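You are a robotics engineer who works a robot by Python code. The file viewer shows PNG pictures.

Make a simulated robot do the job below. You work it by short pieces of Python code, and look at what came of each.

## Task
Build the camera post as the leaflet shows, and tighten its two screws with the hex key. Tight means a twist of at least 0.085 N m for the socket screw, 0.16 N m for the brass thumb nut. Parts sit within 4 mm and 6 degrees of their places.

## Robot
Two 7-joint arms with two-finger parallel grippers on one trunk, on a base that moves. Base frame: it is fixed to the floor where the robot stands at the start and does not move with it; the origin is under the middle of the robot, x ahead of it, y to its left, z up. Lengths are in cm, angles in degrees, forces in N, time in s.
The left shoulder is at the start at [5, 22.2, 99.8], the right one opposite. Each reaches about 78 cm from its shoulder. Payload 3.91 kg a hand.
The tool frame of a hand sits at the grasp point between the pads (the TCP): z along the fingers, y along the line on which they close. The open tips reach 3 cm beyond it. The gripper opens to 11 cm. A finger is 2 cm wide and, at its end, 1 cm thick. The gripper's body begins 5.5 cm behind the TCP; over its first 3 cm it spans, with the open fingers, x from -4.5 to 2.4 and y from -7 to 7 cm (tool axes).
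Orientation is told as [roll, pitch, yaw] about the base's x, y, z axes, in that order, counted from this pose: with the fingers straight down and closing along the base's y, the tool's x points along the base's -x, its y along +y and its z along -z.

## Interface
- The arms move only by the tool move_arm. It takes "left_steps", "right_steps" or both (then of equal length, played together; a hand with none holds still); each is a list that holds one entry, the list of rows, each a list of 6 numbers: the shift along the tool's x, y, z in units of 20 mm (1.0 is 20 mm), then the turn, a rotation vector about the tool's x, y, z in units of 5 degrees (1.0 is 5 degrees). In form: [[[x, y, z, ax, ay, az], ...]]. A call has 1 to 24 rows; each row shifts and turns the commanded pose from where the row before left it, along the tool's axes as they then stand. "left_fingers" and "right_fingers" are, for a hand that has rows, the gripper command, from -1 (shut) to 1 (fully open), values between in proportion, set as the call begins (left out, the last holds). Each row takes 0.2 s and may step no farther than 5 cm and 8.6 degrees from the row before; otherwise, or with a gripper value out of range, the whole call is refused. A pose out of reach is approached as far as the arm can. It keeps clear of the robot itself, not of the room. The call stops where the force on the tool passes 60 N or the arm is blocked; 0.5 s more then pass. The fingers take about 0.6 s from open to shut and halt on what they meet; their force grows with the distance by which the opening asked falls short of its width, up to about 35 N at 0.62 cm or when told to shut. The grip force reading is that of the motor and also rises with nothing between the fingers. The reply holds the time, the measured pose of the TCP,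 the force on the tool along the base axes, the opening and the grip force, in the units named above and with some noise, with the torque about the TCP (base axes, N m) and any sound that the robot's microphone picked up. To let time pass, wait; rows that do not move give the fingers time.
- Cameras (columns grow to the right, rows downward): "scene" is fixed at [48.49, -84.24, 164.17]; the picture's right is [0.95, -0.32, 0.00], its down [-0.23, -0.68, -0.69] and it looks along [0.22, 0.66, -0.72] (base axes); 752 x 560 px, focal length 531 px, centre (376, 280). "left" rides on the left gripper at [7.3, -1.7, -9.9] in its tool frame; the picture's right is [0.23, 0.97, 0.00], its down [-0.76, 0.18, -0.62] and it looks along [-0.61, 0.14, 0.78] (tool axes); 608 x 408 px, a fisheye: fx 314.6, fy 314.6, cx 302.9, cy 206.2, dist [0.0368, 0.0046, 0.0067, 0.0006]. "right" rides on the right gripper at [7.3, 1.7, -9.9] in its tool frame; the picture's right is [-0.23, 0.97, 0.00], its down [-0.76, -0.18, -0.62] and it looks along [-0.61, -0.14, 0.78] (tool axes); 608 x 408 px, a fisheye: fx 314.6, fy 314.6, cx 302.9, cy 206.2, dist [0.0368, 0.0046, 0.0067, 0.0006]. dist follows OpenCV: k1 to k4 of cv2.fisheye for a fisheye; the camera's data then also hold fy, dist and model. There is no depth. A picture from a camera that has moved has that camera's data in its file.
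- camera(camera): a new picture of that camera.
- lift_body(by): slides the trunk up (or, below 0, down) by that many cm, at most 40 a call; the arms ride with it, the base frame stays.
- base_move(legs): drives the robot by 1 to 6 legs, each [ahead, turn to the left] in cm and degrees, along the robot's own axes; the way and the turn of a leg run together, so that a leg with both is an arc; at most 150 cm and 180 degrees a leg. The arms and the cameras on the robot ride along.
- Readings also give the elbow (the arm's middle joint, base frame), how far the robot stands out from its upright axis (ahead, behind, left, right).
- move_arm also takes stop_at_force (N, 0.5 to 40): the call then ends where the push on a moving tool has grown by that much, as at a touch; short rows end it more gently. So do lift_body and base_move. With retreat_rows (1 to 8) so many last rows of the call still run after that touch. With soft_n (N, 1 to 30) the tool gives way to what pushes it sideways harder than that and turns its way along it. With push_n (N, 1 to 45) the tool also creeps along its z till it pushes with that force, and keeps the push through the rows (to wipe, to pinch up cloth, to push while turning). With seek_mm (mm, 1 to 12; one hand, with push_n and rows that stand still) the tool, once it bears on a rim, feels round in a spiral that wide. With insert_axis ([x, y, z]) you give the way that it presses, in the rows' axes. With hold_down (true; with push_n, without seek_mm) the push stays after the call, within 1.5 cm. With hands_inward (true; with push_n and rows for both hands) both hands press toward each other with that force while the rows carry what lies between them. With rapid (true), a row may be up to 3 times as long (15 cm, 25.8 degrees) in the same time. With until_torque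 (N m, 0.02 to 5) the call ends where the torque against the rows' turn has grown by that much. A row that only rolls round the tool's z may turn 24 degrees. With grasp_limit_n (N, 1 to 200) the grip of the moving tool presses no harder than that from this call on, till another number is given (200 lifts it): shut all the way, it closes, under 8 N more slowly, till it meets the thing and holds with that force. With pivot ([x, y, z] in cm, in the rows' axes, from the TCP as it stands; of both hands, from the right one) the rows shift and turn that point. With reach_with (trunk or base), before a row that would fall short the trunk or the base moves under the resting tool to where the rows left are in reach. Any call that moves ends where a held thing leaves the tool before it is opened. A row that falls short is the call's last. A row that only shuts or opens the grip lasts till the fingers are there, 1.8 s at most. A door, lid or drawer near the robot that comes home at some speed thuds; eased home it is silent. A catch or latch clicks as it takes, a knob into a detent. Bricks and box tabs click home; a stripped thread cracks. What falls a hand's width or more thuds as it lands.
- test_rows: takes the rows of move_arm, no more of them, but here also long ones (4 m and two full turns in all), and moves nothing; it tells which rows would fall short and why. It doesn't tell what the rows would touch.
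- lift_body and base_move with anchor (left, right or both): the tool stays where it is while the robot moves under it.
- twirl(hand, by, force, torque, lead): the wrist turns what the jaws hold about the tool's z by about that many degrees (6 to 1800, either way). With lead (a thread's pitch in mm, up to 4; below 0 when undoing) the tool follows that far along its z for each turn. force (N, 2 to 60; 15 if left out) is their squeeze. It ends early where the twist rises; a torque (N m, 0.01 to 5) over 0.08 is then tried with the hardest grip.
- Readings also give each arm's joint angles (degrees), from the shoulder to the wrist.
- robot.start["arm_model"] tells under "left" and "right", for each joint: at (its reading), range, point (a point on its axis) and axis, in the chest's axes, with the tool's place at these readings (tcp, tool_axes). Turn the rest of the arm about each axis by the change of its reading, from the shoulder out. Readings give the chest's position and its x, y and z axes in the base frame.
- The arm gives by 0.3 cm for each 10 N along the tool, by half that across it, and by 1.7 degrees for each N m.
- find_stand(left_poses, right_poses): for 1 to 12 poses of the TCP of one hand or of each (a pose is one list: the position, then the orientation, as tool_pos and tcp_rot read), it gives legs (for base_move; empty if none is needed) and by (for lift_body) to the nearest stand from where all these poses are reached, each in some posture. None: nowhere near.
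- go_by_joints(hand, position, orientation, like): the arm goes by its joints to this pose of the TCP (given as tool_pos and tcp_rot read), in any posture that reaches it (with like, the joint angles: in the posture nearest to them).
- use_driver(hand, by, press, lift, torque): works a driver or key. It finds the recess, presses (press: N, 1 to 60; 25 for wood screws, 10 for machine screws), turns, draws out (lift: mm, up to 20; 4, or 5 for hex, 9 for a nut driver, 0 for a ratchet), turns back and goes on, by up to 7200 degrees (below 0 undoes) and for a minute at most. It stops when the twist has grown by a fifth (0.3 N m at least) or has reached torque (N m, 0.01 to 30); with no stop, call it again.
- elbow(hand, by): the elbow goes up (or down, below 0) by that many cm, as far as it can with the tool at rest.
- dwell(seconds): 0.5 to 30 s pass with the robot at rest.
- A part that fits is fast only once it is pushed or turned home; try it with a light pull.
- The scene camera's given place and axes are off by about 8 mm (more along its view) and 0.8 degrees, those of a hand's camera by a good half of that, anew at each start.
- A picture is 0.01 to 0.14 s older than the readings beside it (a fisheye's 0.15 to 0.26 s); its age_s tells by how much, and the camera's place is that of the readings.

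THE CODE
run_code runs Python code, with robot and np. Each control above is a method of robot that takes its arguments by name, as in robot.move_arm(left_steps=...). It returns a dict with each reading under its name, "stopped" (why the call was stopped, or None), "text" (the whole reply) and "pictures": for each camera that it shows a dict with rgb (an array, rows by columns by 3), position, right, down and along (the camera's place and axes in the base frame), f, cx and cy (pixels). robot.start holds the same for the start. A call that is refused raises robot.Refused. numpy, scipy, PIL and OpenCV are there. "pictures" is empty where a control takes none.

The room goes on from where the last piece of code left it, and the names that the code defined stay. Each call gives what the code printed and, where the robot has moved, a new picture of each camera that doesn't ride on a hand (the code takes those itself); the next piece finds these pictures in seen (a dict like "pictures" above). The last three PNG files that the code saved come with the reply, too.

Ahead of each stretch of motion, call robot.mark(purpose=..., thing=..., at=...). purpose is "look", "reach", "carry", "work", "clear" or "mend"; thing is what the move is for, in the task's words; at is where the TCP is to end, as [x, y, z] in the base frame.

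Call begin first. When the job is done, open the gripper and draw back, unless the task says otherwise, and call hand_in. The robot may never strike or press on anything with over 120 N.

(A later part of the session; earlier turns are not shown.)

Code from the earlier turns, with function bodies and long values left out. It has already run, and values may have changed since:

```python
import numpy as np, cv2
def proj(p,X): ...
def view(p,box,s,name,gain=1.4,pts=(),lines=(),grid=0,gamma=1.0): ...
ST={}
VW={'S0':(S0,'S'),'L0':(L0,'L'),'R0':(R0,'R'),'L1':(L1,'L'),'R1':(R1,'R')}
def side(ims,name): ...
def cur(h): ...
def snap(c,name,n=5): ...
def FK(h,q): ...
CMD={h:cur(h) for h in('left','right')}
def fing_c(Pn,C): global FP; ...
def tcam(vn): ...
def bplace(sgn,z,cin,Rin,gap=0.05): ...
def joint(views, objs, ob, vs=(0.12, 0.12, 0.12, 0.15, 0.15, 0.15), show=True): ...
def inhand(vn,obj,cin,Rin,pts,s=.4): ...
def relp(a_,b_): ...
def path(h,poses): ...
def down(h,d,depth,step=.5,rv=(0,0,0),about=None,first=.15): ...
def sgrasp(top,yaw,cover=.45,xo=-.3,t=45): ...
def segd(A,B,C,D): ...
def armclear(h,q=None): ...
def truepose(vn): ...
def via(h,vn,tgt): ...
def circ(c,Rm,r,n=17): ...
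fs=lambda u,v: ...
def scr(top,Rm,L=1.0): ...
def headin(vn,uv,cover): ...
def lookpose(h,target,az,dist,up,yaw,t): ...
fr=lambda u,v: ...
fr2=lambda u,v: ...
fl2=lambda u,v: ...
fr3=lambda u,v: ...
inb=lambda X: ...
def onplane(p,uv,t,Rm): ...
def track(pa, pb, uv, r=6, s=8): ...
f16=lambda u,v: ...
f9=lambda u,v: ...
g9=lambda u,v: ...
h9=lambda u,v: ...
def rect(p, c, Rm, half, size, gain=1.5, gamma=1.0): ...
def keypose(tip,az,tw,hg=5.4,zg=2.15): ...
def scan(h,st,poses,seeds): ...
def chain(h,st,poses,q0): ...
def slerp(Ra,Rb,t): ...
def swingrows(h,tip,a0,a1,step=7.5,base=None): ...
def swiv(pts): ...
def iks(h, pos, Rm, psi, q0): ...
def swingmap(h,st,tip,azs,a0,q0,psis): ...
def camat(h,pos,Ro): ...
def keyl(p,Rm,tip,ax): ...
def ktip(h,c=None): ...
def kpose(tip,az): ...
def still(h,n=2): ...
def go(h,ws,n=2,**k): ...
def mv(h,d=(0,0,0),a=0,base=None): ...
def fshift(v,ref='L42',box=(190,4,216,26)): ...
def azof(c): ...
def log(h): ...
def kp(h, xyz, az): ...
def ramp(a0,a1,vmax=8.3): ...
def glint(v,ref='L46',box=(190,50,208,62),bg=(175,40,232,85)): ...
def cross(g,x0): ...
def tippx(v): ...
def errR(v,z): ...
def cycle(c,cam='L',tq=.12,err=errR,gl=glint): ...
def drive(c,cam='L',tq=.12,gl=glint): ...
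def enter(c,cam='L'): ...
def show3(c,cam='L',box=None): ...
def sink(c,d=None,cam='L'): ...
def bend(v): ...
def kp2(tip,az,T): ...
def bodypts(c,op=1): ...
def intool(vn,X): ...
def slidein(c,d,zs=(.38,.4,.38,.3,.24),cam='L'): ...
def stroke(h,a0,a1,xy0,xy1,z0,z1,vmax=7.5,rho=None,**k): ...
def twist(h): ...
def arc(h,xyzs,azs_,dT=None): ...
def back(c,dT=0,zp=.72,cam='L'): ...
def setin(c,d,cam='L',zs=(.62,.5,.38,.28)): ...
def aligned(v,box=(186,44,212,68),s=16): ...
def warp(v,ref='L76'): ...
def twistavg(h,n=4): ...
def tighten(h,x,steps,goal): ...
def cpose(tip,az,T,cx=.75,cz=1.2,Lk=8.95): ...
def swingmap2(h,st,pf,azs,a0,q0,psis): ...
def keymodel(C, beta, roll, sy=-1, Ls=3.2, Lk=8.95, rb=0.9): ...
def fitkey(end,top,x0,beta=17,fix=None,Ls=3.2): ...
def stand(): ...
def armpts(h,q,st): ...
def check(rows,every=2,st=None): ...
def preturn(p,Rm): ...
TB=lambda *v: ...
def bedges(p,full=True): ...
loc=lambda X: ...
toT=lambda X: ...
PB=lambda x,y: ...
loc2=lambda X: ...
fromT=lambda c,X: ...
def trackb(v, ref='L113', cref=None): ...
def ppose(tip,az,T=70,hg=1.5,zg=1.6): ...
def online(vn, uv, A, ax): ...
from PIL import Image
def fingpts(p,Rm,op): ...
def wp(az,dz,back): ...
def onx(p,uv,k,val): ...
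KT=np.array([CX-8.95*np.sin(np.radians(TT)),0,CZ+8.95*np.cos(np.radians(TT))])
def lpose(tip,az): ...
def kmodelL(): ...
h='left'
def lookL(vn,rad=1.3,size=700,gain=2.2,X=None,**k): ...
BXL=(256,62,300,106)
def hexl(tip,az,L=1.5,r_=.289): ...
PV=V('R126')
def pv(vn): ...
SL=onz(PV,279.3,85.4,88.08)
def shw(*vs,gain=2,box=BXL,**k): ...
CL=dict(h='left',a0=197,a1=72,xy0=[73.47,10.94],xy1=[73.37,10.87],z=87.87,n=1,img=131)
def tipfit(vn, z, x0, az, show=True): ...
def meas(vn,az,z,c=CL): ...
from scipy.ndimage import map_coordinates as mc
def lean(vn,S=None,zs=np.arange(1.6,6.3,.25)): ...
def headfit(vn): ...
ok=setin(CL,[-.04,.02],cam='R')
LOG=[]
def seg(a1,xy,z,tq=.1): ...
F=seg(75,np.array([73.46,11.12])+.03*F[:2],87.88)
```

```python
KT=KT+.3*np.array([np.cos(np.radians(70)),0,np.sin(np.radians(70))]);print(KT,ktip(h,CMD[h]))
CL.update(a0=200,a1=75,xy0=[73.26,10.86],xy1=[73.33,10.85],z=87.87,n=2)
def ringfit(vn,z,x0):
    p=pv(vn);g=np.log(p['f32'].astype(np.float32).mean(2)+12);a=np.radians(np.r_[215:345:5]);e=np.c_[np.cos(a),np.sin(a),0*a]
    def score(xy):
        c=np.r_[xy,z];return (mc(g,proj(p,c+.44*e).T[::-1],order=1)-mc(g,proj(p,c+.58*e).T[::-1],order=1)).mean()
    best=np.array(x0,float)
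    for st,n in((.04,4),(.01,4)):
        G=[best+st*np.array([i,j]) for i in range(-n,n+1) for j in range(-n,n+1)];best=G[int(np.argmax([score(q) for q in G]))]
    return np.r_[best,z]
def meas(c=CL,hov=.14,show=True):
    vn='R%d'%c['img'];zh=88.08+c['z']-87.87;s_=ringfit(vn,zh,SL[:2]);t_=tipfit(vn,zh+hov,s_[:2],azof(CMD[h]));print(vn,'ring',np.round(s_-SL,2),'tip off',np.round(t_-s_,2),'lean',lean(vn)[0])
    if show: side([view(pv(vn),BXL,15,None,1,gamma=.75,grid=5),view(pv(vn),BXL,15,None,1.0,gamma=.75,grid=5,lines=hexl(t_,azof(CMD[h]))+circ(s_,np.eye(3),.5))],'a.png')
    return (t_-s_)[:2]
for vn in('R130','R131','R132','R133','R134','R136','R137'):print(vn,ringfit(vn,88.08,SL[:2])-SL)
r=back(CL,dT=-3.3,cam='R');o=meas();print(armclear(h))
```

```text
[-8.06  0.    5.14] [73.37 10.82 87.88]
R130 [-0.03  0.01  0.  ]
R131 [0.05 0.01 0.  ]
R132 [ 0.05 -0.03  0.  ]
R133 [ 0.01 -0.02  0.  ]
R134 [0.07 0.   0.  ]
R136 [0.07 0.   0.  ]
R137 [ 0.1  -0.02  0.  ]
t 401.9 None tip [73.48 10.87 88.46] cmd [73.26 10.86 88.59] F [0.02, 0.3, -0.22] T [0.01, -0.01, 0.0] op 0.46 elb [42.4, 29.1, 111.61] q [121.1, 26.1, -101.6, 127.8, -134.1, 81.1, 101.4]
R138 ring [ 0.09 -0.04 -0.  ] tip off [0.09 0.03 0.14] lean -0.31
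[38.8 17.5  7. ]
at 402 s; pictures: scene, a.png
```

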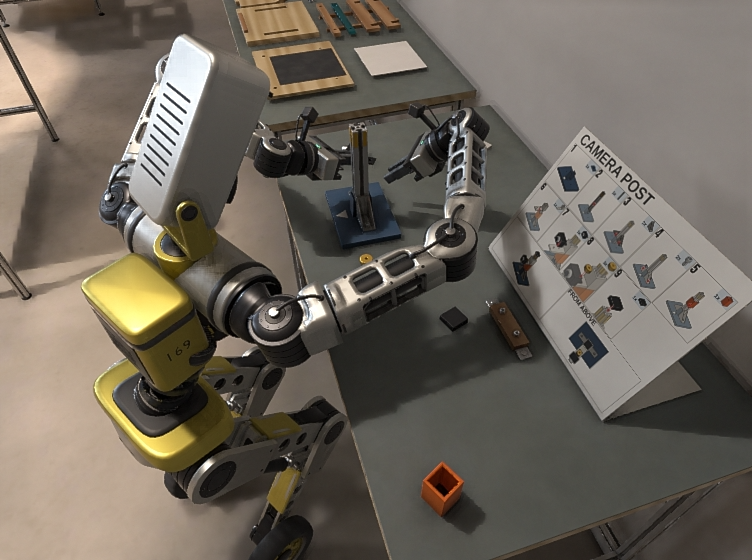

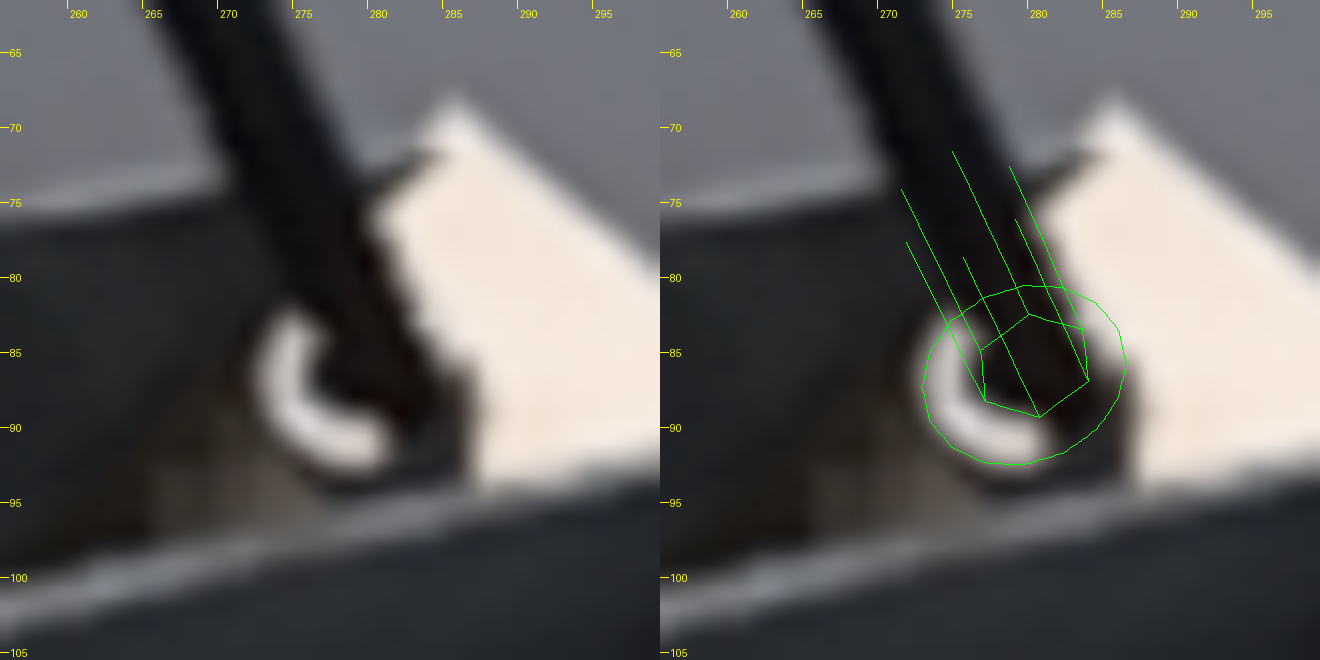

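```python
ok=setin(CL,[-.07,-.01],cam='R');print(ok);o=meas(hov=0)
```

```text
t 403.2 None tip [73.46 10.93 88.53] cmd [73.19 10.85 88.15] F [-0.81, -0.27, 7.01] T [0.02, -0.14, 0.01] op 0.46 elb [41.7, 29.77, 111.3] q [120.6, 27.7, -101.6, 128.5, -135.2, 79.4, 100.4]
False
R139 ring [ 0.12 -0.04 -0.  ] tip off [0.05 0.22 0.  ] lean -0.52
at 403 s; pictures: scene, a.png
```

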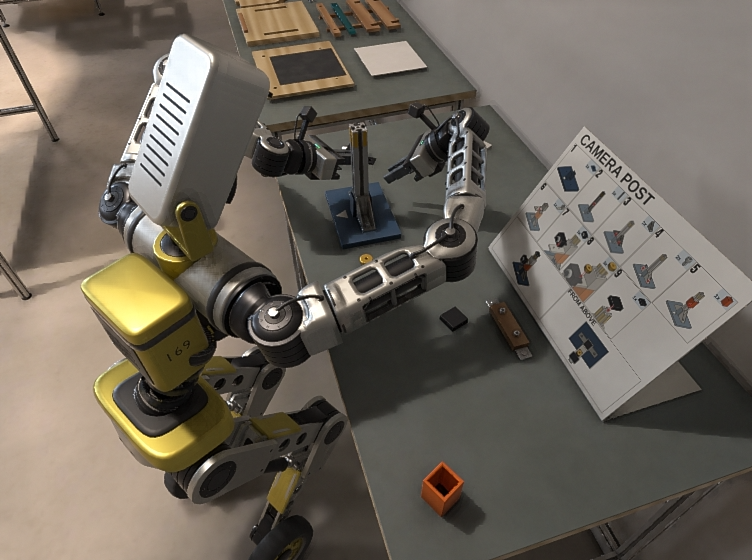

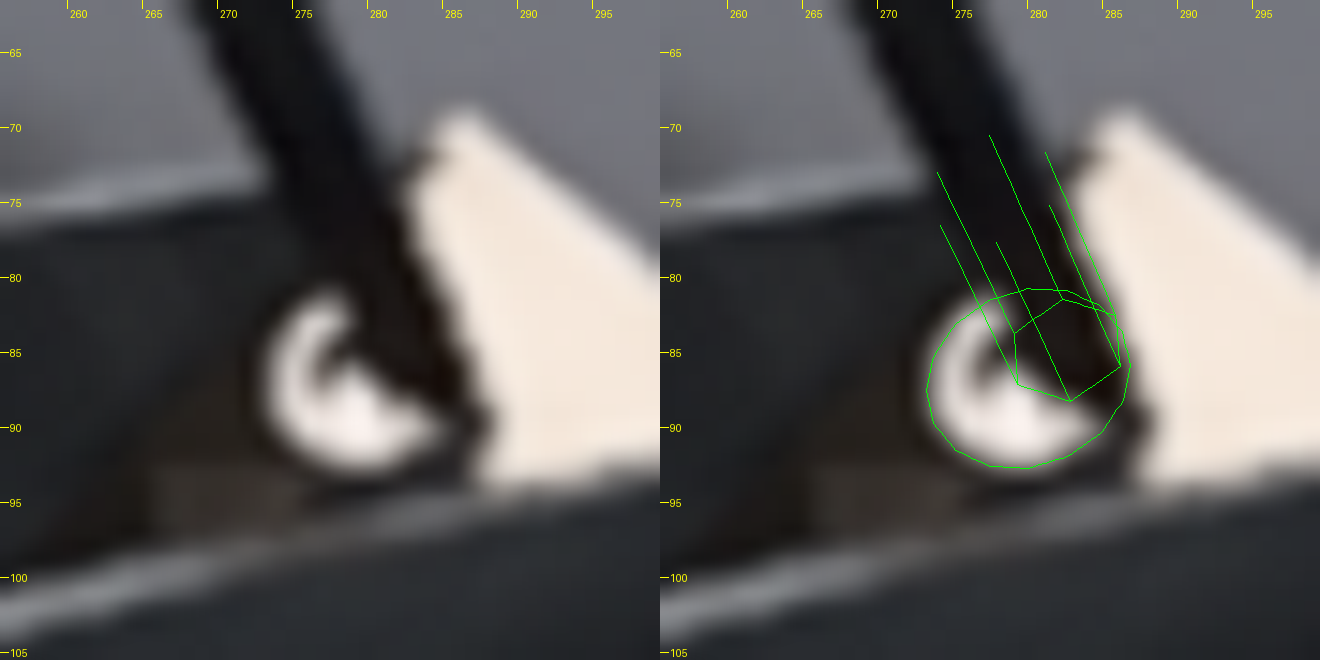

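```python
ok=slidein(CL,[-.03,-.17],zs=(.46,.52,.48,.36,.26),cam='R');print(ok);o=meas(hov=0)
```

```text
t 404.7 None tip [73.49 10.85 88.5 ] cmd [73.16 10.68 88.13] F [0.7, 1.1, 7.08] T [0.13, -0.21, 0.0] op 0.46 elb [42.18, 29.57, 111.49] q [120.5, 27.2, -101.6, 128.7, -135.7, 80.0, 100.7]
False
R140 ring [ 0.12 -0.04 -0.  ] tip off [-0.53  0.42  0.  ] lean -1.55
at 405 s; pictures: scene, a.png
```

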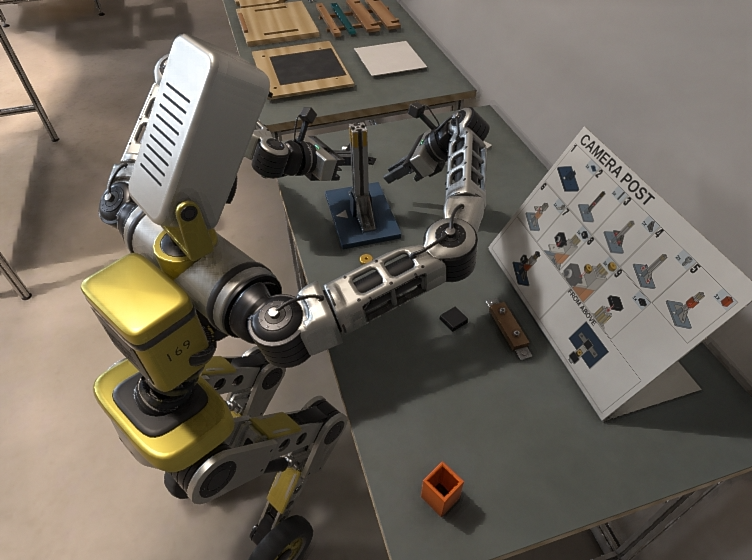

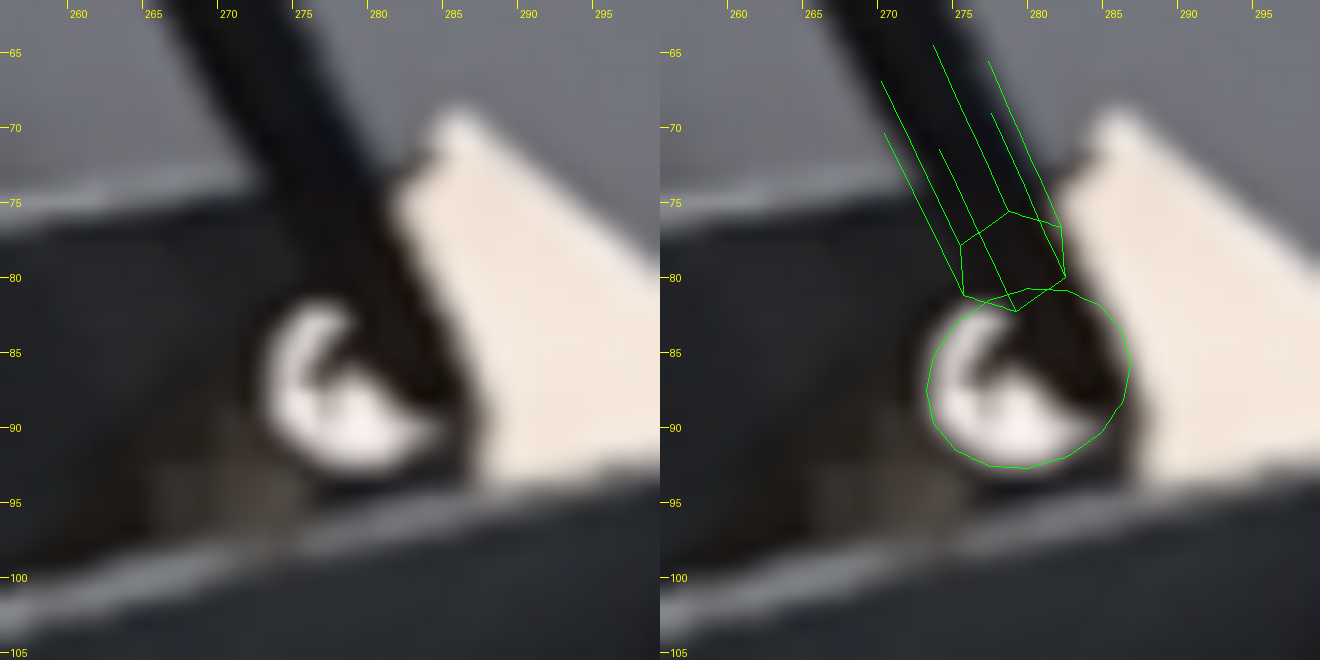

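```python
x=ktip(h,CMD[h])[:2]+[-.02,-.03];z=CL['z']
r=go(h,arc(h,[list(x)+[z+zz] for zz in(.6,.85,.8,.72)],[198.5,200,199.3,198.5]),n=2)
CL['img']+=1;snap('R','R%d'%CL['img'],6)
def tipfit(vn,z,x0,az,rng=5):
    p=pv(vn);g=np.log(p['f32'].astype(np.float32).mean(2)+12)
    from scipy.spatial import ConvexHull
    def score(xy):
        cs=np.array([[.289*np.cos(a),.289*np.sin(a),dz] for a in np.radians(az+np.arange(0,360,60)) for dz in(0,2.2)])+[xy[0],xy[1],z]
        uv=proj(p,cs);hv=ConvexHull(uv).vertices;P=uv[hv];top=cs[hv,2]>z+1;s=0
        for i in range(len(P)):
            j=(i+1)%len(P)
            if top[i] and top[j]:continue
            A,B=P[i],P[j];L=np.linalg.norm(B-A);n=np.array([B[1]-A[1],A[0]-B[0]])/L;t=(np.arange(int(L*2)+1)+.5)/(int(L*2)+1)
            Q=A+np.outer(t,B-A);o=mc(g,(Q+.9*n).T[::-1],order=1);i_=mc(g,(Q-.9*n).T[::-1],order=1)
            s+=(o-i_).mean()*L*(1 if top[i] or top[j] else 2.5)
        return s
    best=np.array(x0,float)
    for st,n in((.06,rng),(.015,4)):
        G=[best+st*np.array([i,j]) for i in range(-n,n+1) for j in range(-n,n+1)];best=G[int(np.argmax([score(q) for q in G]))]
    return np.r_[best,z]
o=meas(hov=.1)
```

```text
t 406.0 None tip [73.32 10.72 88.55] cmd [73.14 10.65 88.59] F [0.25, -0.31, -0.29] T [-0.01, 0.02, 0.0] op 0.46 elb [42.2, 29.52, 111.78] q [121.6, 27.1, -101.9, 128.2, -133.8, 79.0, 100.4]
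R141 ring [ 0.08 -0.02 -0.  ] tip off [ 0.   -0.02  0.1 ] lean -0.76
at 406 s; pictures: scene, a.png
```

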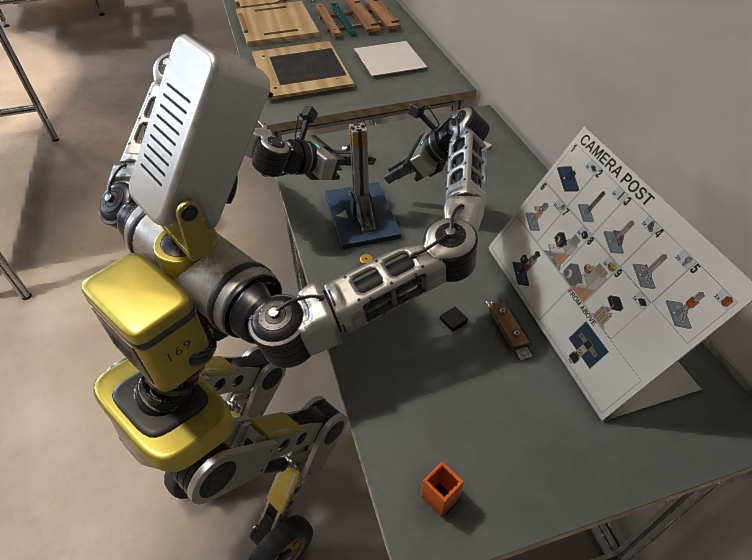

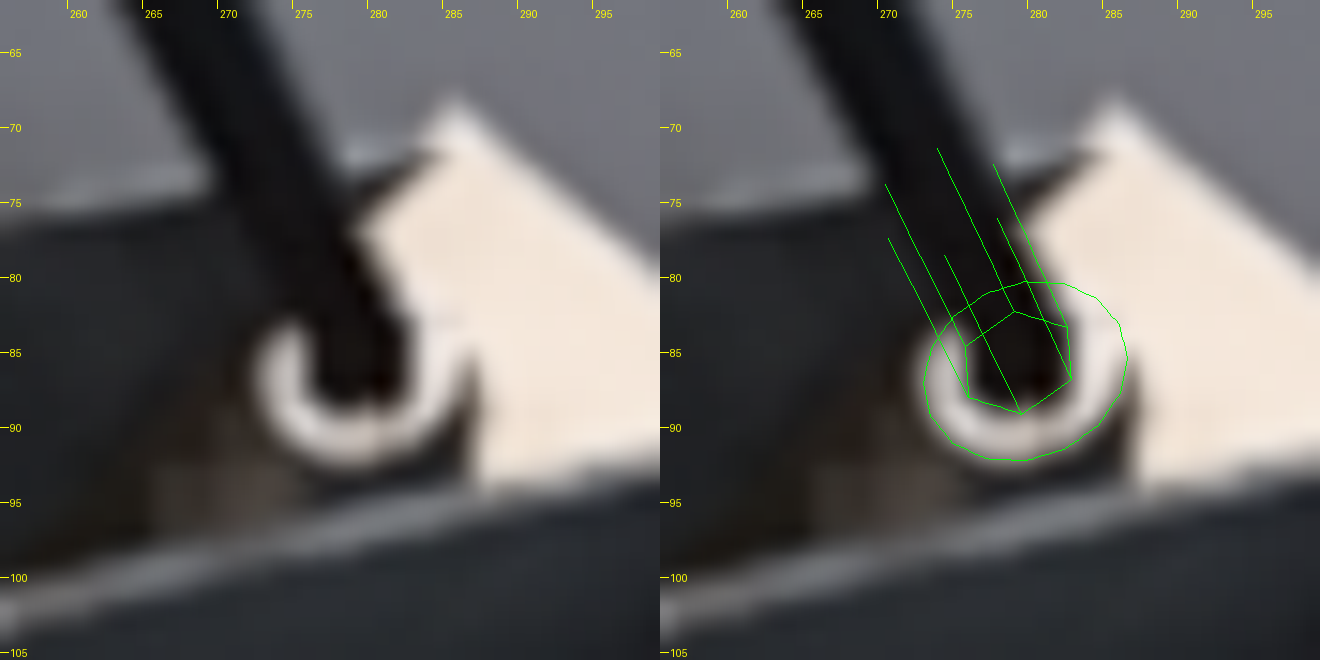

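```python
def setin2(c,d=(0,0),zs=(.6,.48,.38,.3)):
    x=list(ktip(h,CMD[h])[:2]+np.array(d));a=azof(CMD[h])%360
    r=go(h,arc(h,[x+[c['z']+zz] for zz in zs],[a]*len(zs)),n=2);F=np.array(r[h+'_mean force'])
    c['img']+=1;snap('R','R%d'%c['img'],5)
    if F[2]<3:c['xy0']=x
    return F[2]<3
def drive2(c,tq=.1):
    a=azof(CMD[h])%360;az_=ramp(a,c['a1'],7.5);t=(az_-a)/(c['a1']-a);x0=ktip(h,CMD[h]);z=c['z']
    u=np.clip(t*3,0,1)[:,None];xy=x0[:2]*(1-u)+u*(np.array(c['xym'])+(np.array(c['xy1'])-c['xym'])*np.clip((t[:,None]-1/3)*1.5,0,1))
    zz=z+.02-.05*t+(x0[2]-z)*np.clip(1-t*8,0,1)
    r=go(h,arc(h,np.c_[xy,zz],az_),n=3,until_torque=tq);c['n']+=1;c['img']+=1;vn='R%d'%c['img'];snap('R',vn,5)
    if r['stopped']: print('stopped at az',azof(cur(h)),vn);return False
    F=np.array(r[h+'_mean force']);c['z']=z-.03+np.clip((F[2]-4)*.02,-.05,.06);c['xy1']=list(np.array(c['xy1'])+.02*F[:2])
    print('== stroke',c['n'],vn,'z',round(c['z'],3),'ring',np.round(ringfit(vn,88.08,SL[:2])-SL,2)[:2],'lean',lean(vn)[0],'twist',twist(h));return True
CL['xym']=[73.33,10.8]
if setin2(CL): drive2(CL)
o=meas(hov=0)
```

```text
t 407.3 None tip [73.27 10.64 88.1 ] cmd [73.14 10.65 88.17] F [-0.76, -0.82, 0.68] T [-0.08, 0.09, -0.03] op 0.46 elb [41.97, 29.46, 111.33] q [121.1, 27.2, -102.1, 128.6, -134.4, 79.1, 100.8]
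t 411.9 None tip [73.52 10.96 88.05] cmd [73.33 10.85 87.84] F [0.55, 1.44, 7.02] T [-0.07, -0.04, 0.0] op 0.46 elb [50.11, 26.71, 99.6] q [93.5, 14.5, -78.6, 43.4, -27.5, 108.8, -86.2]
== stroke 3 R143 z 87.9 ring [ 0.1  -0.01] lean 1.14 twist -0.003
R143 ring [ 0.11 -0.02  0.03] tip off [-0.05  0.    0.  ] lean 1.14
at 412 s; pictures: scene, a.png
```

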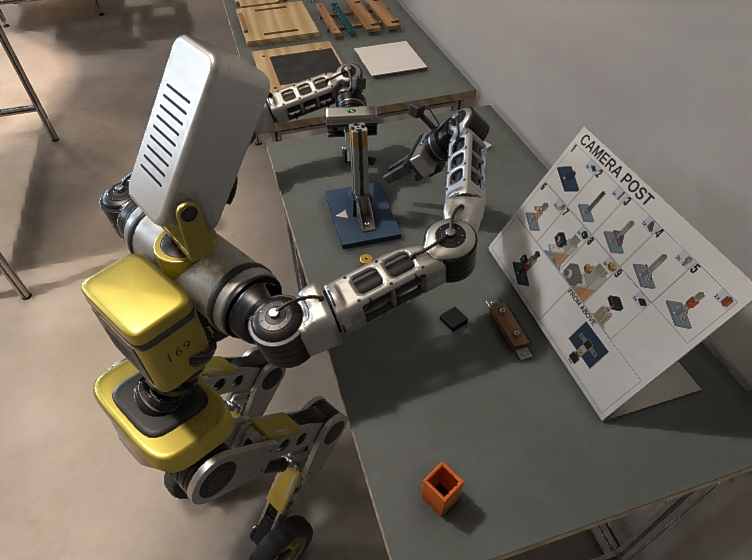

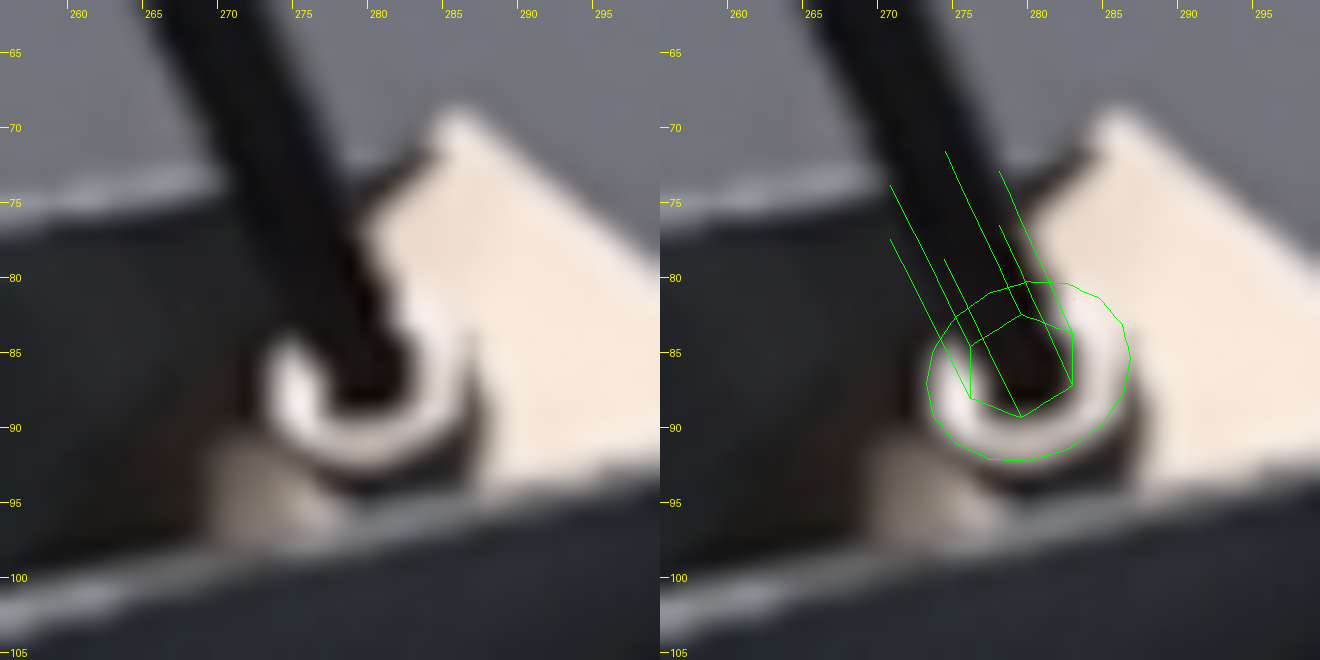

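```python
def back2(c,zp=.72):
    z=c['z'];a0=c['a0'];t0=ktip(h,CMD[h]);a1=azof(CMD[h])%360;x1=t0[:2];x0=np.array(c['xy0'])
    az_=ramp(a1+2,a0+1.5);n=len(az_);t=(az_-a1)/(a0+1.5-a1)
    xs=[list(x1)+[z+.45],list(x1)+[z+1.0]]+[list(x1+(x0-x1)*u)+[z+zz] for u,zz in zip(t,[1.35]*(n-2)+[1.25,1.1])]+[list(x0)+[z+zz] for zz in(zp+.2,zp+.08,zp)]
    r=go(h,arc(h,xs,[a1+1,a1+2]+list(az_)+[a0+.3,a0-.7,a0-1.5]),n=2)
    c['img']+=1;snap('R','R%d'%c['img'],5);return r
import cv2
def reg(a,b,box=(200,40,330,125)):
    A=[np.log(VW[v][0]['f32'].astype(np.float32).mean(2)+12)[box[1]:box[3],box[0]:box[2]] for v in(a,b)]
    A=[x-cv2.GaussianBlur(x,(0,0),3) for x in A];M=np.ones(A[0].shape,np.uint8);M[:56,25:90]=0
    return np.round(cv2.findTransformECC(A[0],A[1],np.eye(2,3,dtype=np.float32),cv2.MOTION_TRANSLATION,(3,60,1e-5),M,1)[1][:,2],2)
for v in('R137','R143'):print(v,reg('R131',v),proj(PV,ringfit(v,88.08,SL[:2]))-proj(PV,ringfit('R131',88.08,SL[:2])))
CL['z']=87.87
r=back2(CL);o=meas(hov=.1)
```

```text
R137 [0.35 0.65] [0.2  0.65]
R143 [0.39 0.5 ] [0.29 0.55]
t 417.2 None tip [73.3  10.75 88.52] cmd [73.14 10.65 88.59] F [-0.16, -0.42, 0.78] T [-0.06, -0.01, -0.02] op 0.46 elb [42.05, 29.17, 111.81] q [122.0, 26.9, -102.2, 128.5, -134.0, 79.2, 101.3]
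R144 ring [ 0.08 -0.02 -0.  ] tip off [-0.02 -0.09  0.1 ] lean -0.64
at 417 s; pictures: scene, a.png
```

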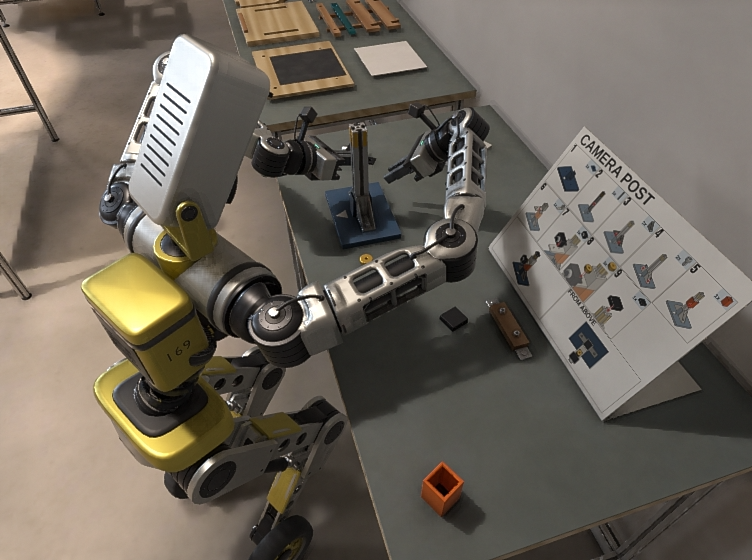

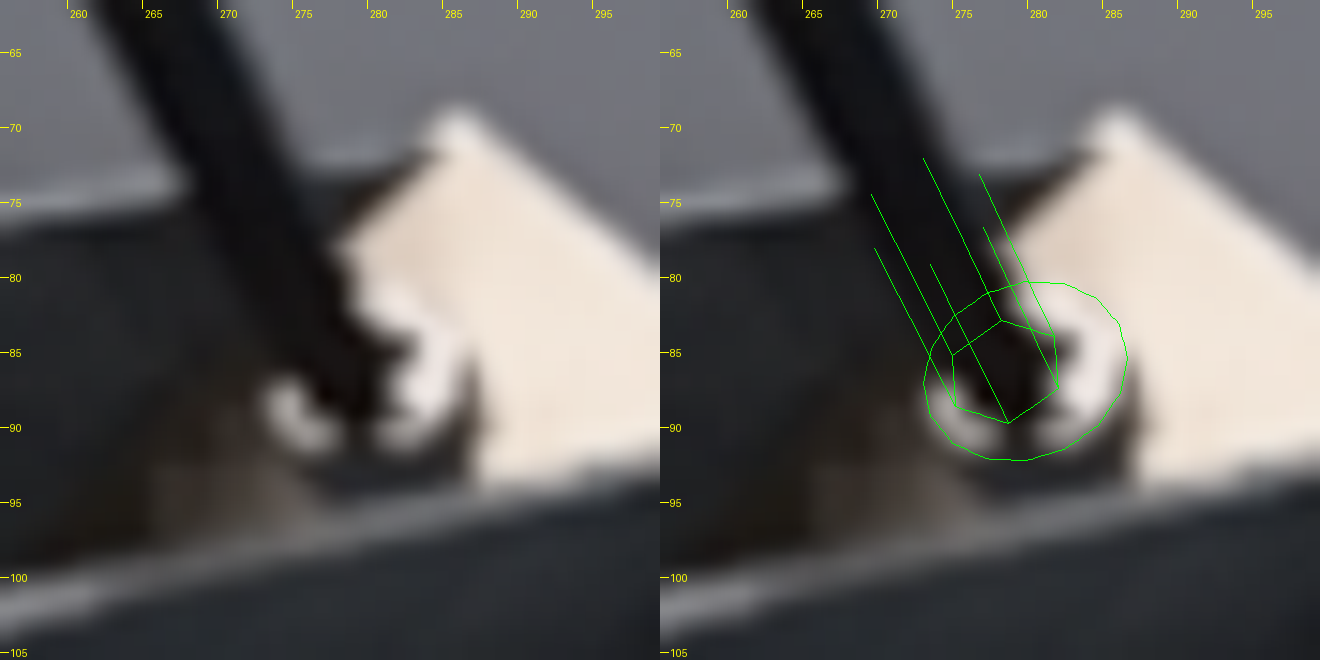

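```python
ok=setin2(CL,[.02,.12],zs=(.8,.72,.56,.44,.34))
if ok: drive2(CL)
o=meas(hov=0)
def sunk(v,ref='R131'):
    d=proj(PV,ringfit(v,88.08,SL[:2]+[.1,-.03]))-proj(PV,ringfit(ref,88.08,SL[:2]))-reg(ref,v);e=proj(PV,SL-[0,0,.3])-proj(PV,SL);return round(.3*d@e/(e@e),3)
print(sunk('R%d'%CL['img']))
```

```text
t 418.7 None tip [73.24 10.74 88.54] cmd [73.16 10.77 88.21] F [-2.92, -0.65, 6.26] T [0.0, 0.19, 0.04] op 0.46 elb [41.71, 29.25, 111.85] q [121.7, 27.0, -102.3, 128.4, -134.3, 79.1, 101.2]
R145 ring [ 0.12 -0.04 -0.  ] tip off [-0.02  0.03  0.  ] lean -0.7
0.011
at 419 s; pictures: scene, a.png
```

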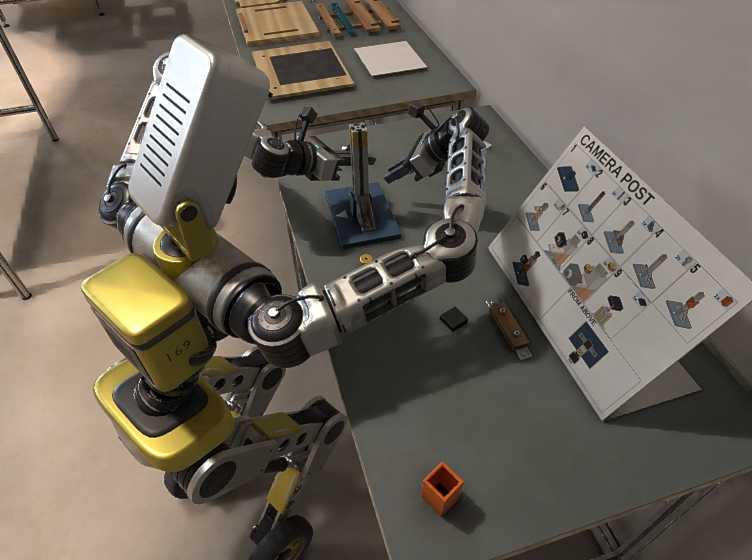

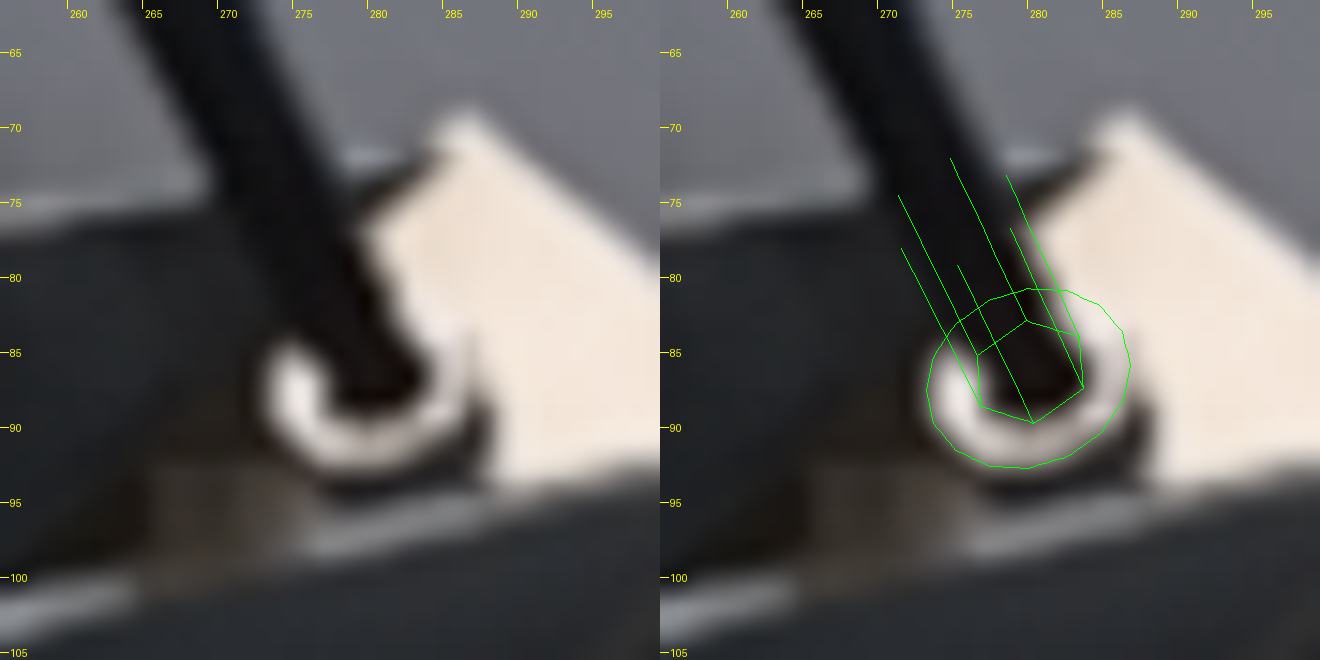

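```python
def sink2(c,d=None,da=(1,3,6,9),zs=(.42,.42,.4,.34)):
    F=np.array(ST[h+'_mean force']);d=np.clip(.04*F[:2],-.1,.1) if d is None else np.array(d);x=ktip(h,CMD[h])[:2];a=azof(CMD[h])%360
    r=go(h,arc(h,[list(x+d*u)+[c['z']+zz] for u,zz in zip([.6]+[1]*9,zs)],[a-q for q in da]),n=2);F=np.array(r[h+'_mean force'])
    c['img']+=1;snap('R','R%d'%c['img'],5);return F[2]<2.6
ok=sink2(CL);o=meas(hov=0)
```

```text
t 420.0 None tip [73.25 10.8  88.23] cmd [73.06 10.74 88.21] F [0.72, 0.59, 2.48] T [0.06, -0.14, 0.03] op 0.46 elb [39.71, 31.55, 110.29] q [120.0, 34.1, -102.6, 130.9, -137.8, 68.4, 94.3]
R146 ring [ 0.08 -0.02 -0.  ] tip off [-0.03  0.    0.  ] lean -0.33
at 420 s; pictures: scene, a.png
```

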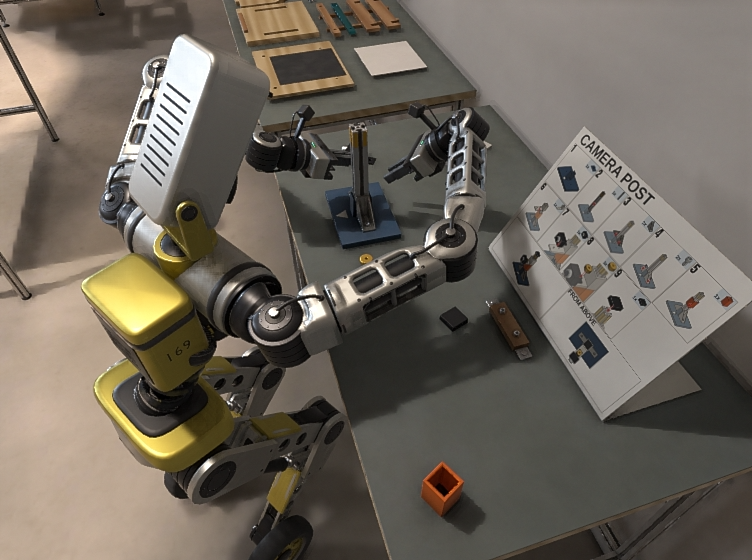

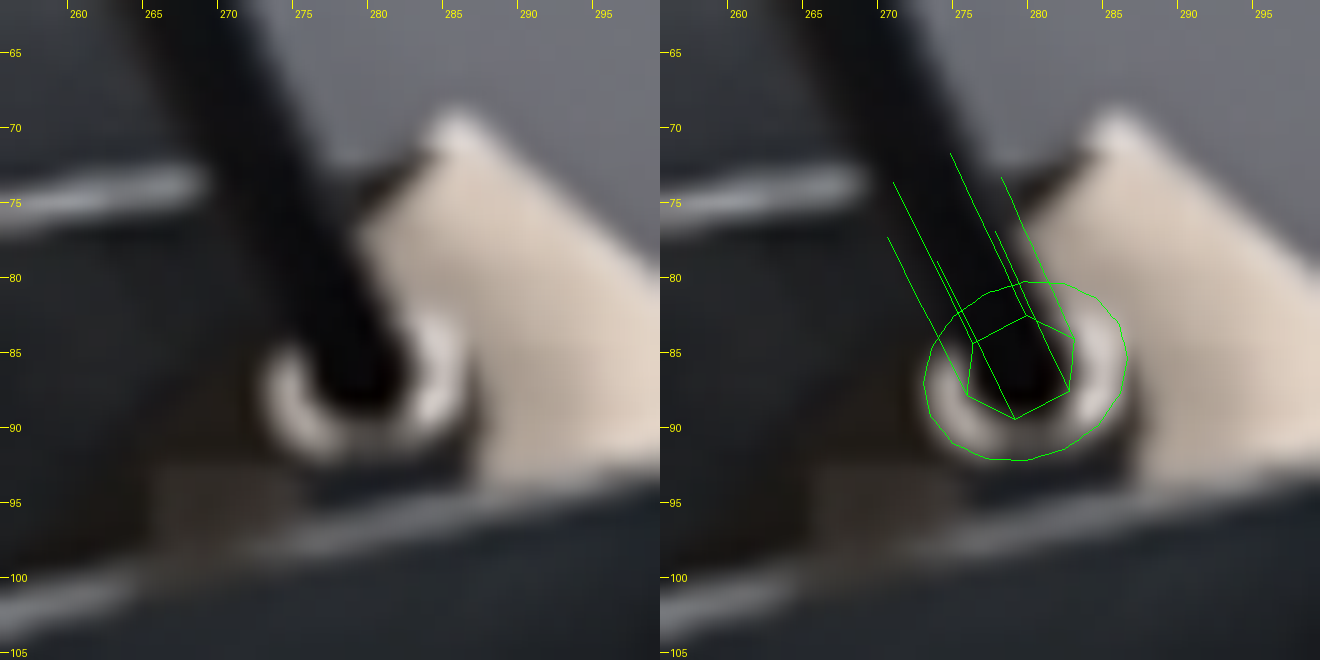

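```python
CL['xy0']=[73.11,10.72]
drive2(CL);o=meas(hov=0);print(sunk('R%d'%CL['img']),reg('R131','R%d'%CL['img']))
```

```text
t 424.4 None tip [73.54 10.91 88.12] cmd [73.34 10.88 87.84] F [0.1, 0.99, 8.9] T [0.04, 0.05, 0.0] op 0.46 elb [49.58, 26.98, 99.99] q [94.1, 14.7, -80.5, 43.6, -25.8, 108.1, -86.9]
== stroke 4 R147 z 87.9 ring [ 0.15 -0.03] lean 0.61 twist 0.002
R147 ring [ 0.17 -0.04  0.03] tip off [-0.02  0.02  0.  ] lean 0.61
0.05 [0.55 0.72]
at 424 s; pictures: scene, a.png
```

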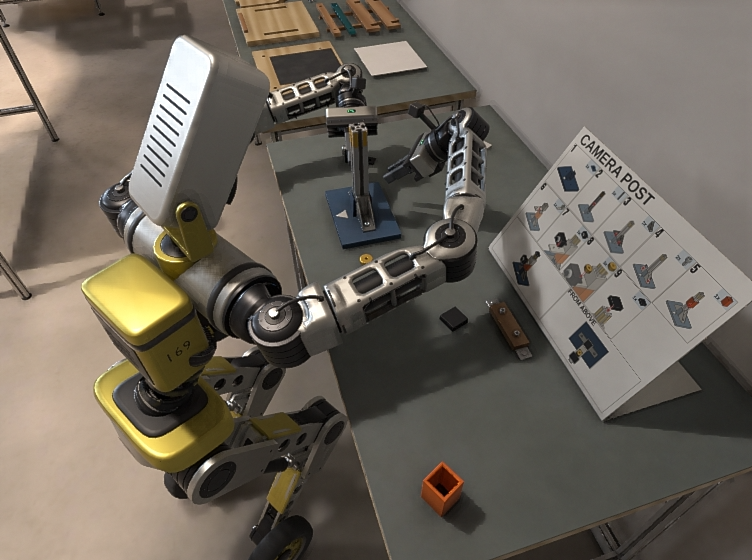

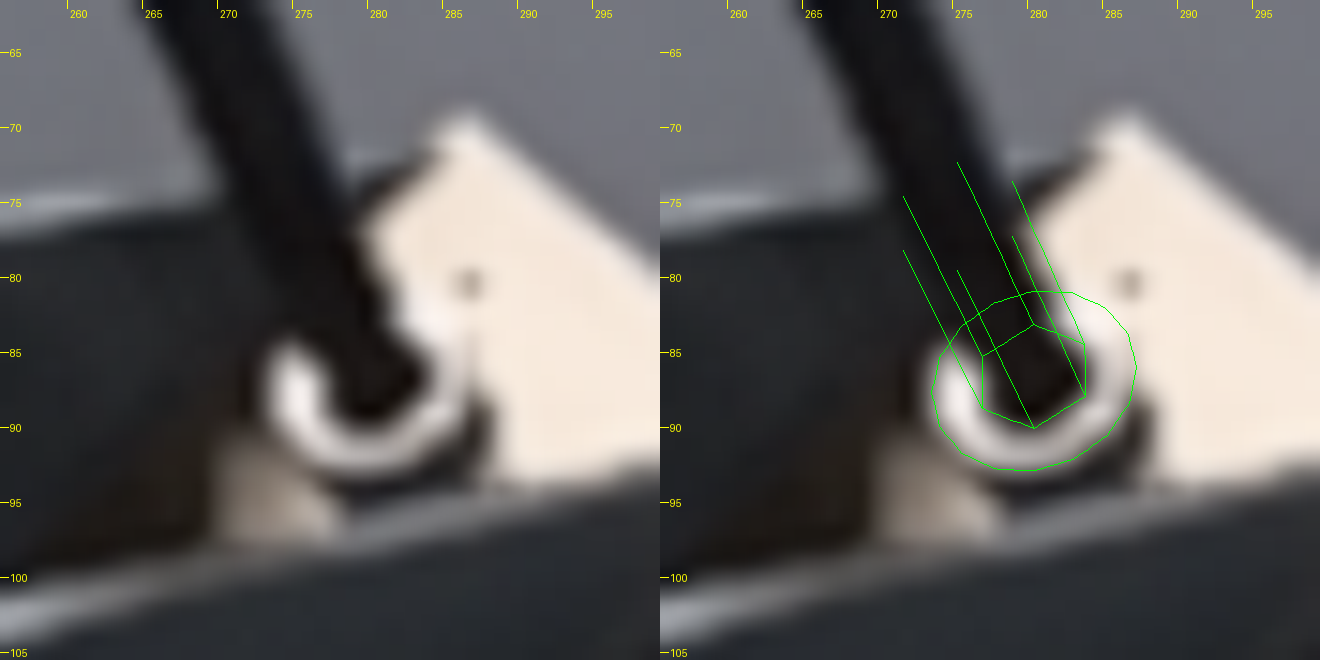

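```python
def cycle(c,nmax,lim=.2,hov=.1,tq=.1):
    for k in range(nmax):
        back2(c,zp=.76);o=meas(c,hov=hov)
        if np.linalg.norm(o)>lim: print('look');return 'far'
        d=-o*(np.linalg.norm(o)>.045)*.9
        zs=(.76,.62,.5,.4,.32) if np.any(d) else (.62,.5,.4,.32)
        x0=np.array(c['xy0']);ok=setin2(c,d,zs)
        if not ok:
            o=meas(c,hov=0)
            if np.linalg.norm(o)>.1: print('on rim');return 'rim'
            if not sink2(c): meas(c,hov=0);print('not in');return 'notin'
        c['xy0']=list(.5*x0+.5*ktip(h,CMD[h])[:2])
        ok=drive2(c,tq);print('   sunk',sunk('R%d'%c['img']))
        if not ok: meas(c,hov=0);return 'torque'
    meas(c,hov=0);return 'done'
CL['z']=87.87
print(cycle(CL,2))
```

```text
t 429.6 None tip [73.3  10.7  88.52] cmd [73.11 10.72 88.63] F [-0.15, 0.01, 0.97] T [-0.03, -0.02, -0.04] op 0.46 elb [42.27, 30.15, 110.5] q [118.9, 27.5, -99.4, 128.3, -134.6, 80.9, 98.8]
R148 ring [ 0.2   0.17 -0.  ] tip off [-0.24 -0.36  0.1 ] lean 0.5
look
far
at 430 s; pictures: scene, a.png
```

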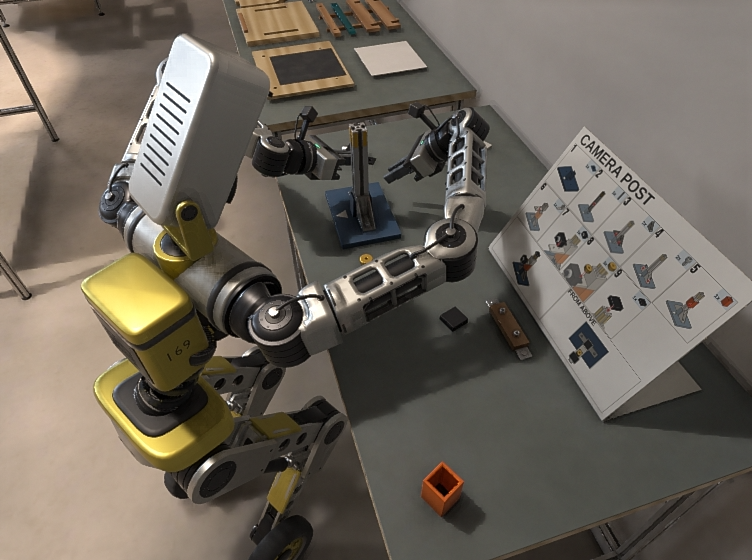

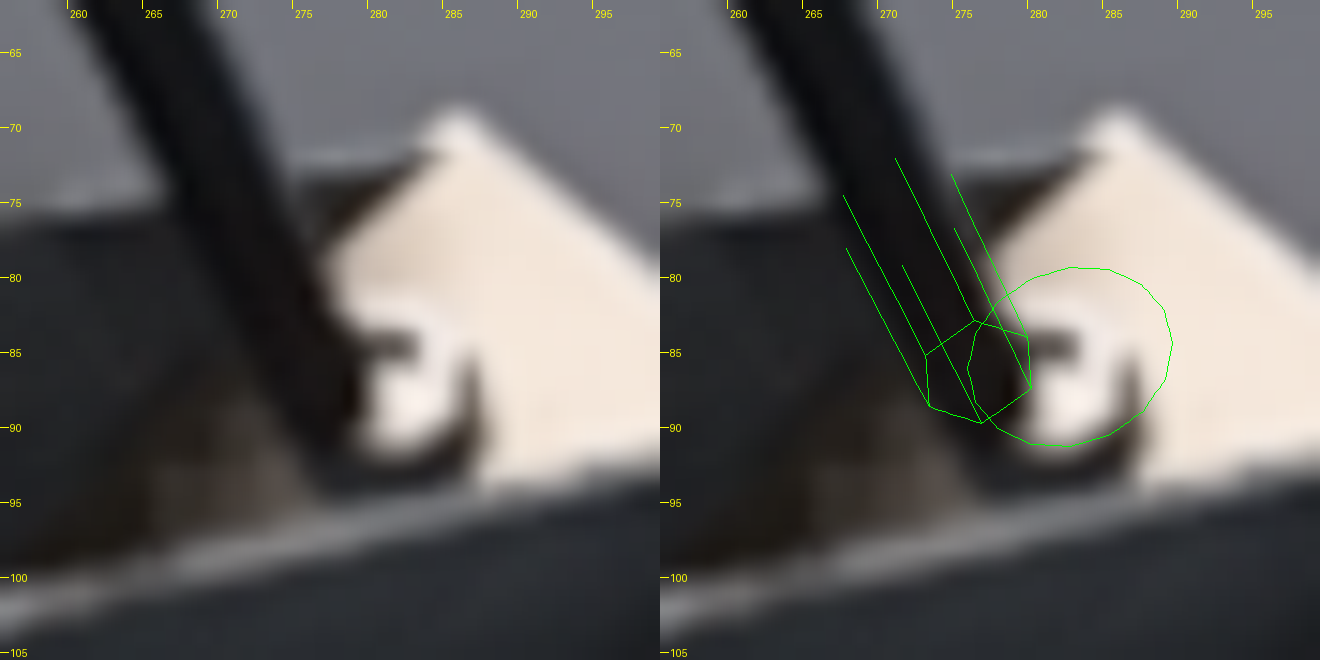

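```python
snap('R','R148',16)
ims=[]
for v in('R126','R132','R133','R141','R144','R148'):
    try:d=reg('R133',v)
    except Exception as e:d=np.zeros(2)
    q=pv(v);q['f32']=cv2.warpAffine(q['f32'].astype(np.float32),np.float32([[1,0,d[0]],[0,1,d[1]]]),(608,408),flags=cv2.INTER_CUBIC|cv2.WARP_INVERSE_MAP)
    print(v,d);ims.append(view(q,(266,66,296,102),20,None,1.0 if v!='R126' else 1.5,gamma=.8,grid=5,lines=circ(SL,np.eye(3),.5)))
o=Image.new('RGB',(1800,1440))
for i,m in enumerate(ims):o.paste(m,(i%3*600,i//3*720))
o.save('a.png')
view(pv('R148'),(130,0,430,260),4,'b.png',1.5);
```

```text
R126 [0.38 0.24]
R132 [0.17 0.1 ]
R133 [ 0. -0.]
R141 [0.19 0.21]
R144 [0.32 0.16]
R148 [0.3  0.17]
at 430 s; pictures: a.png, b.png
```

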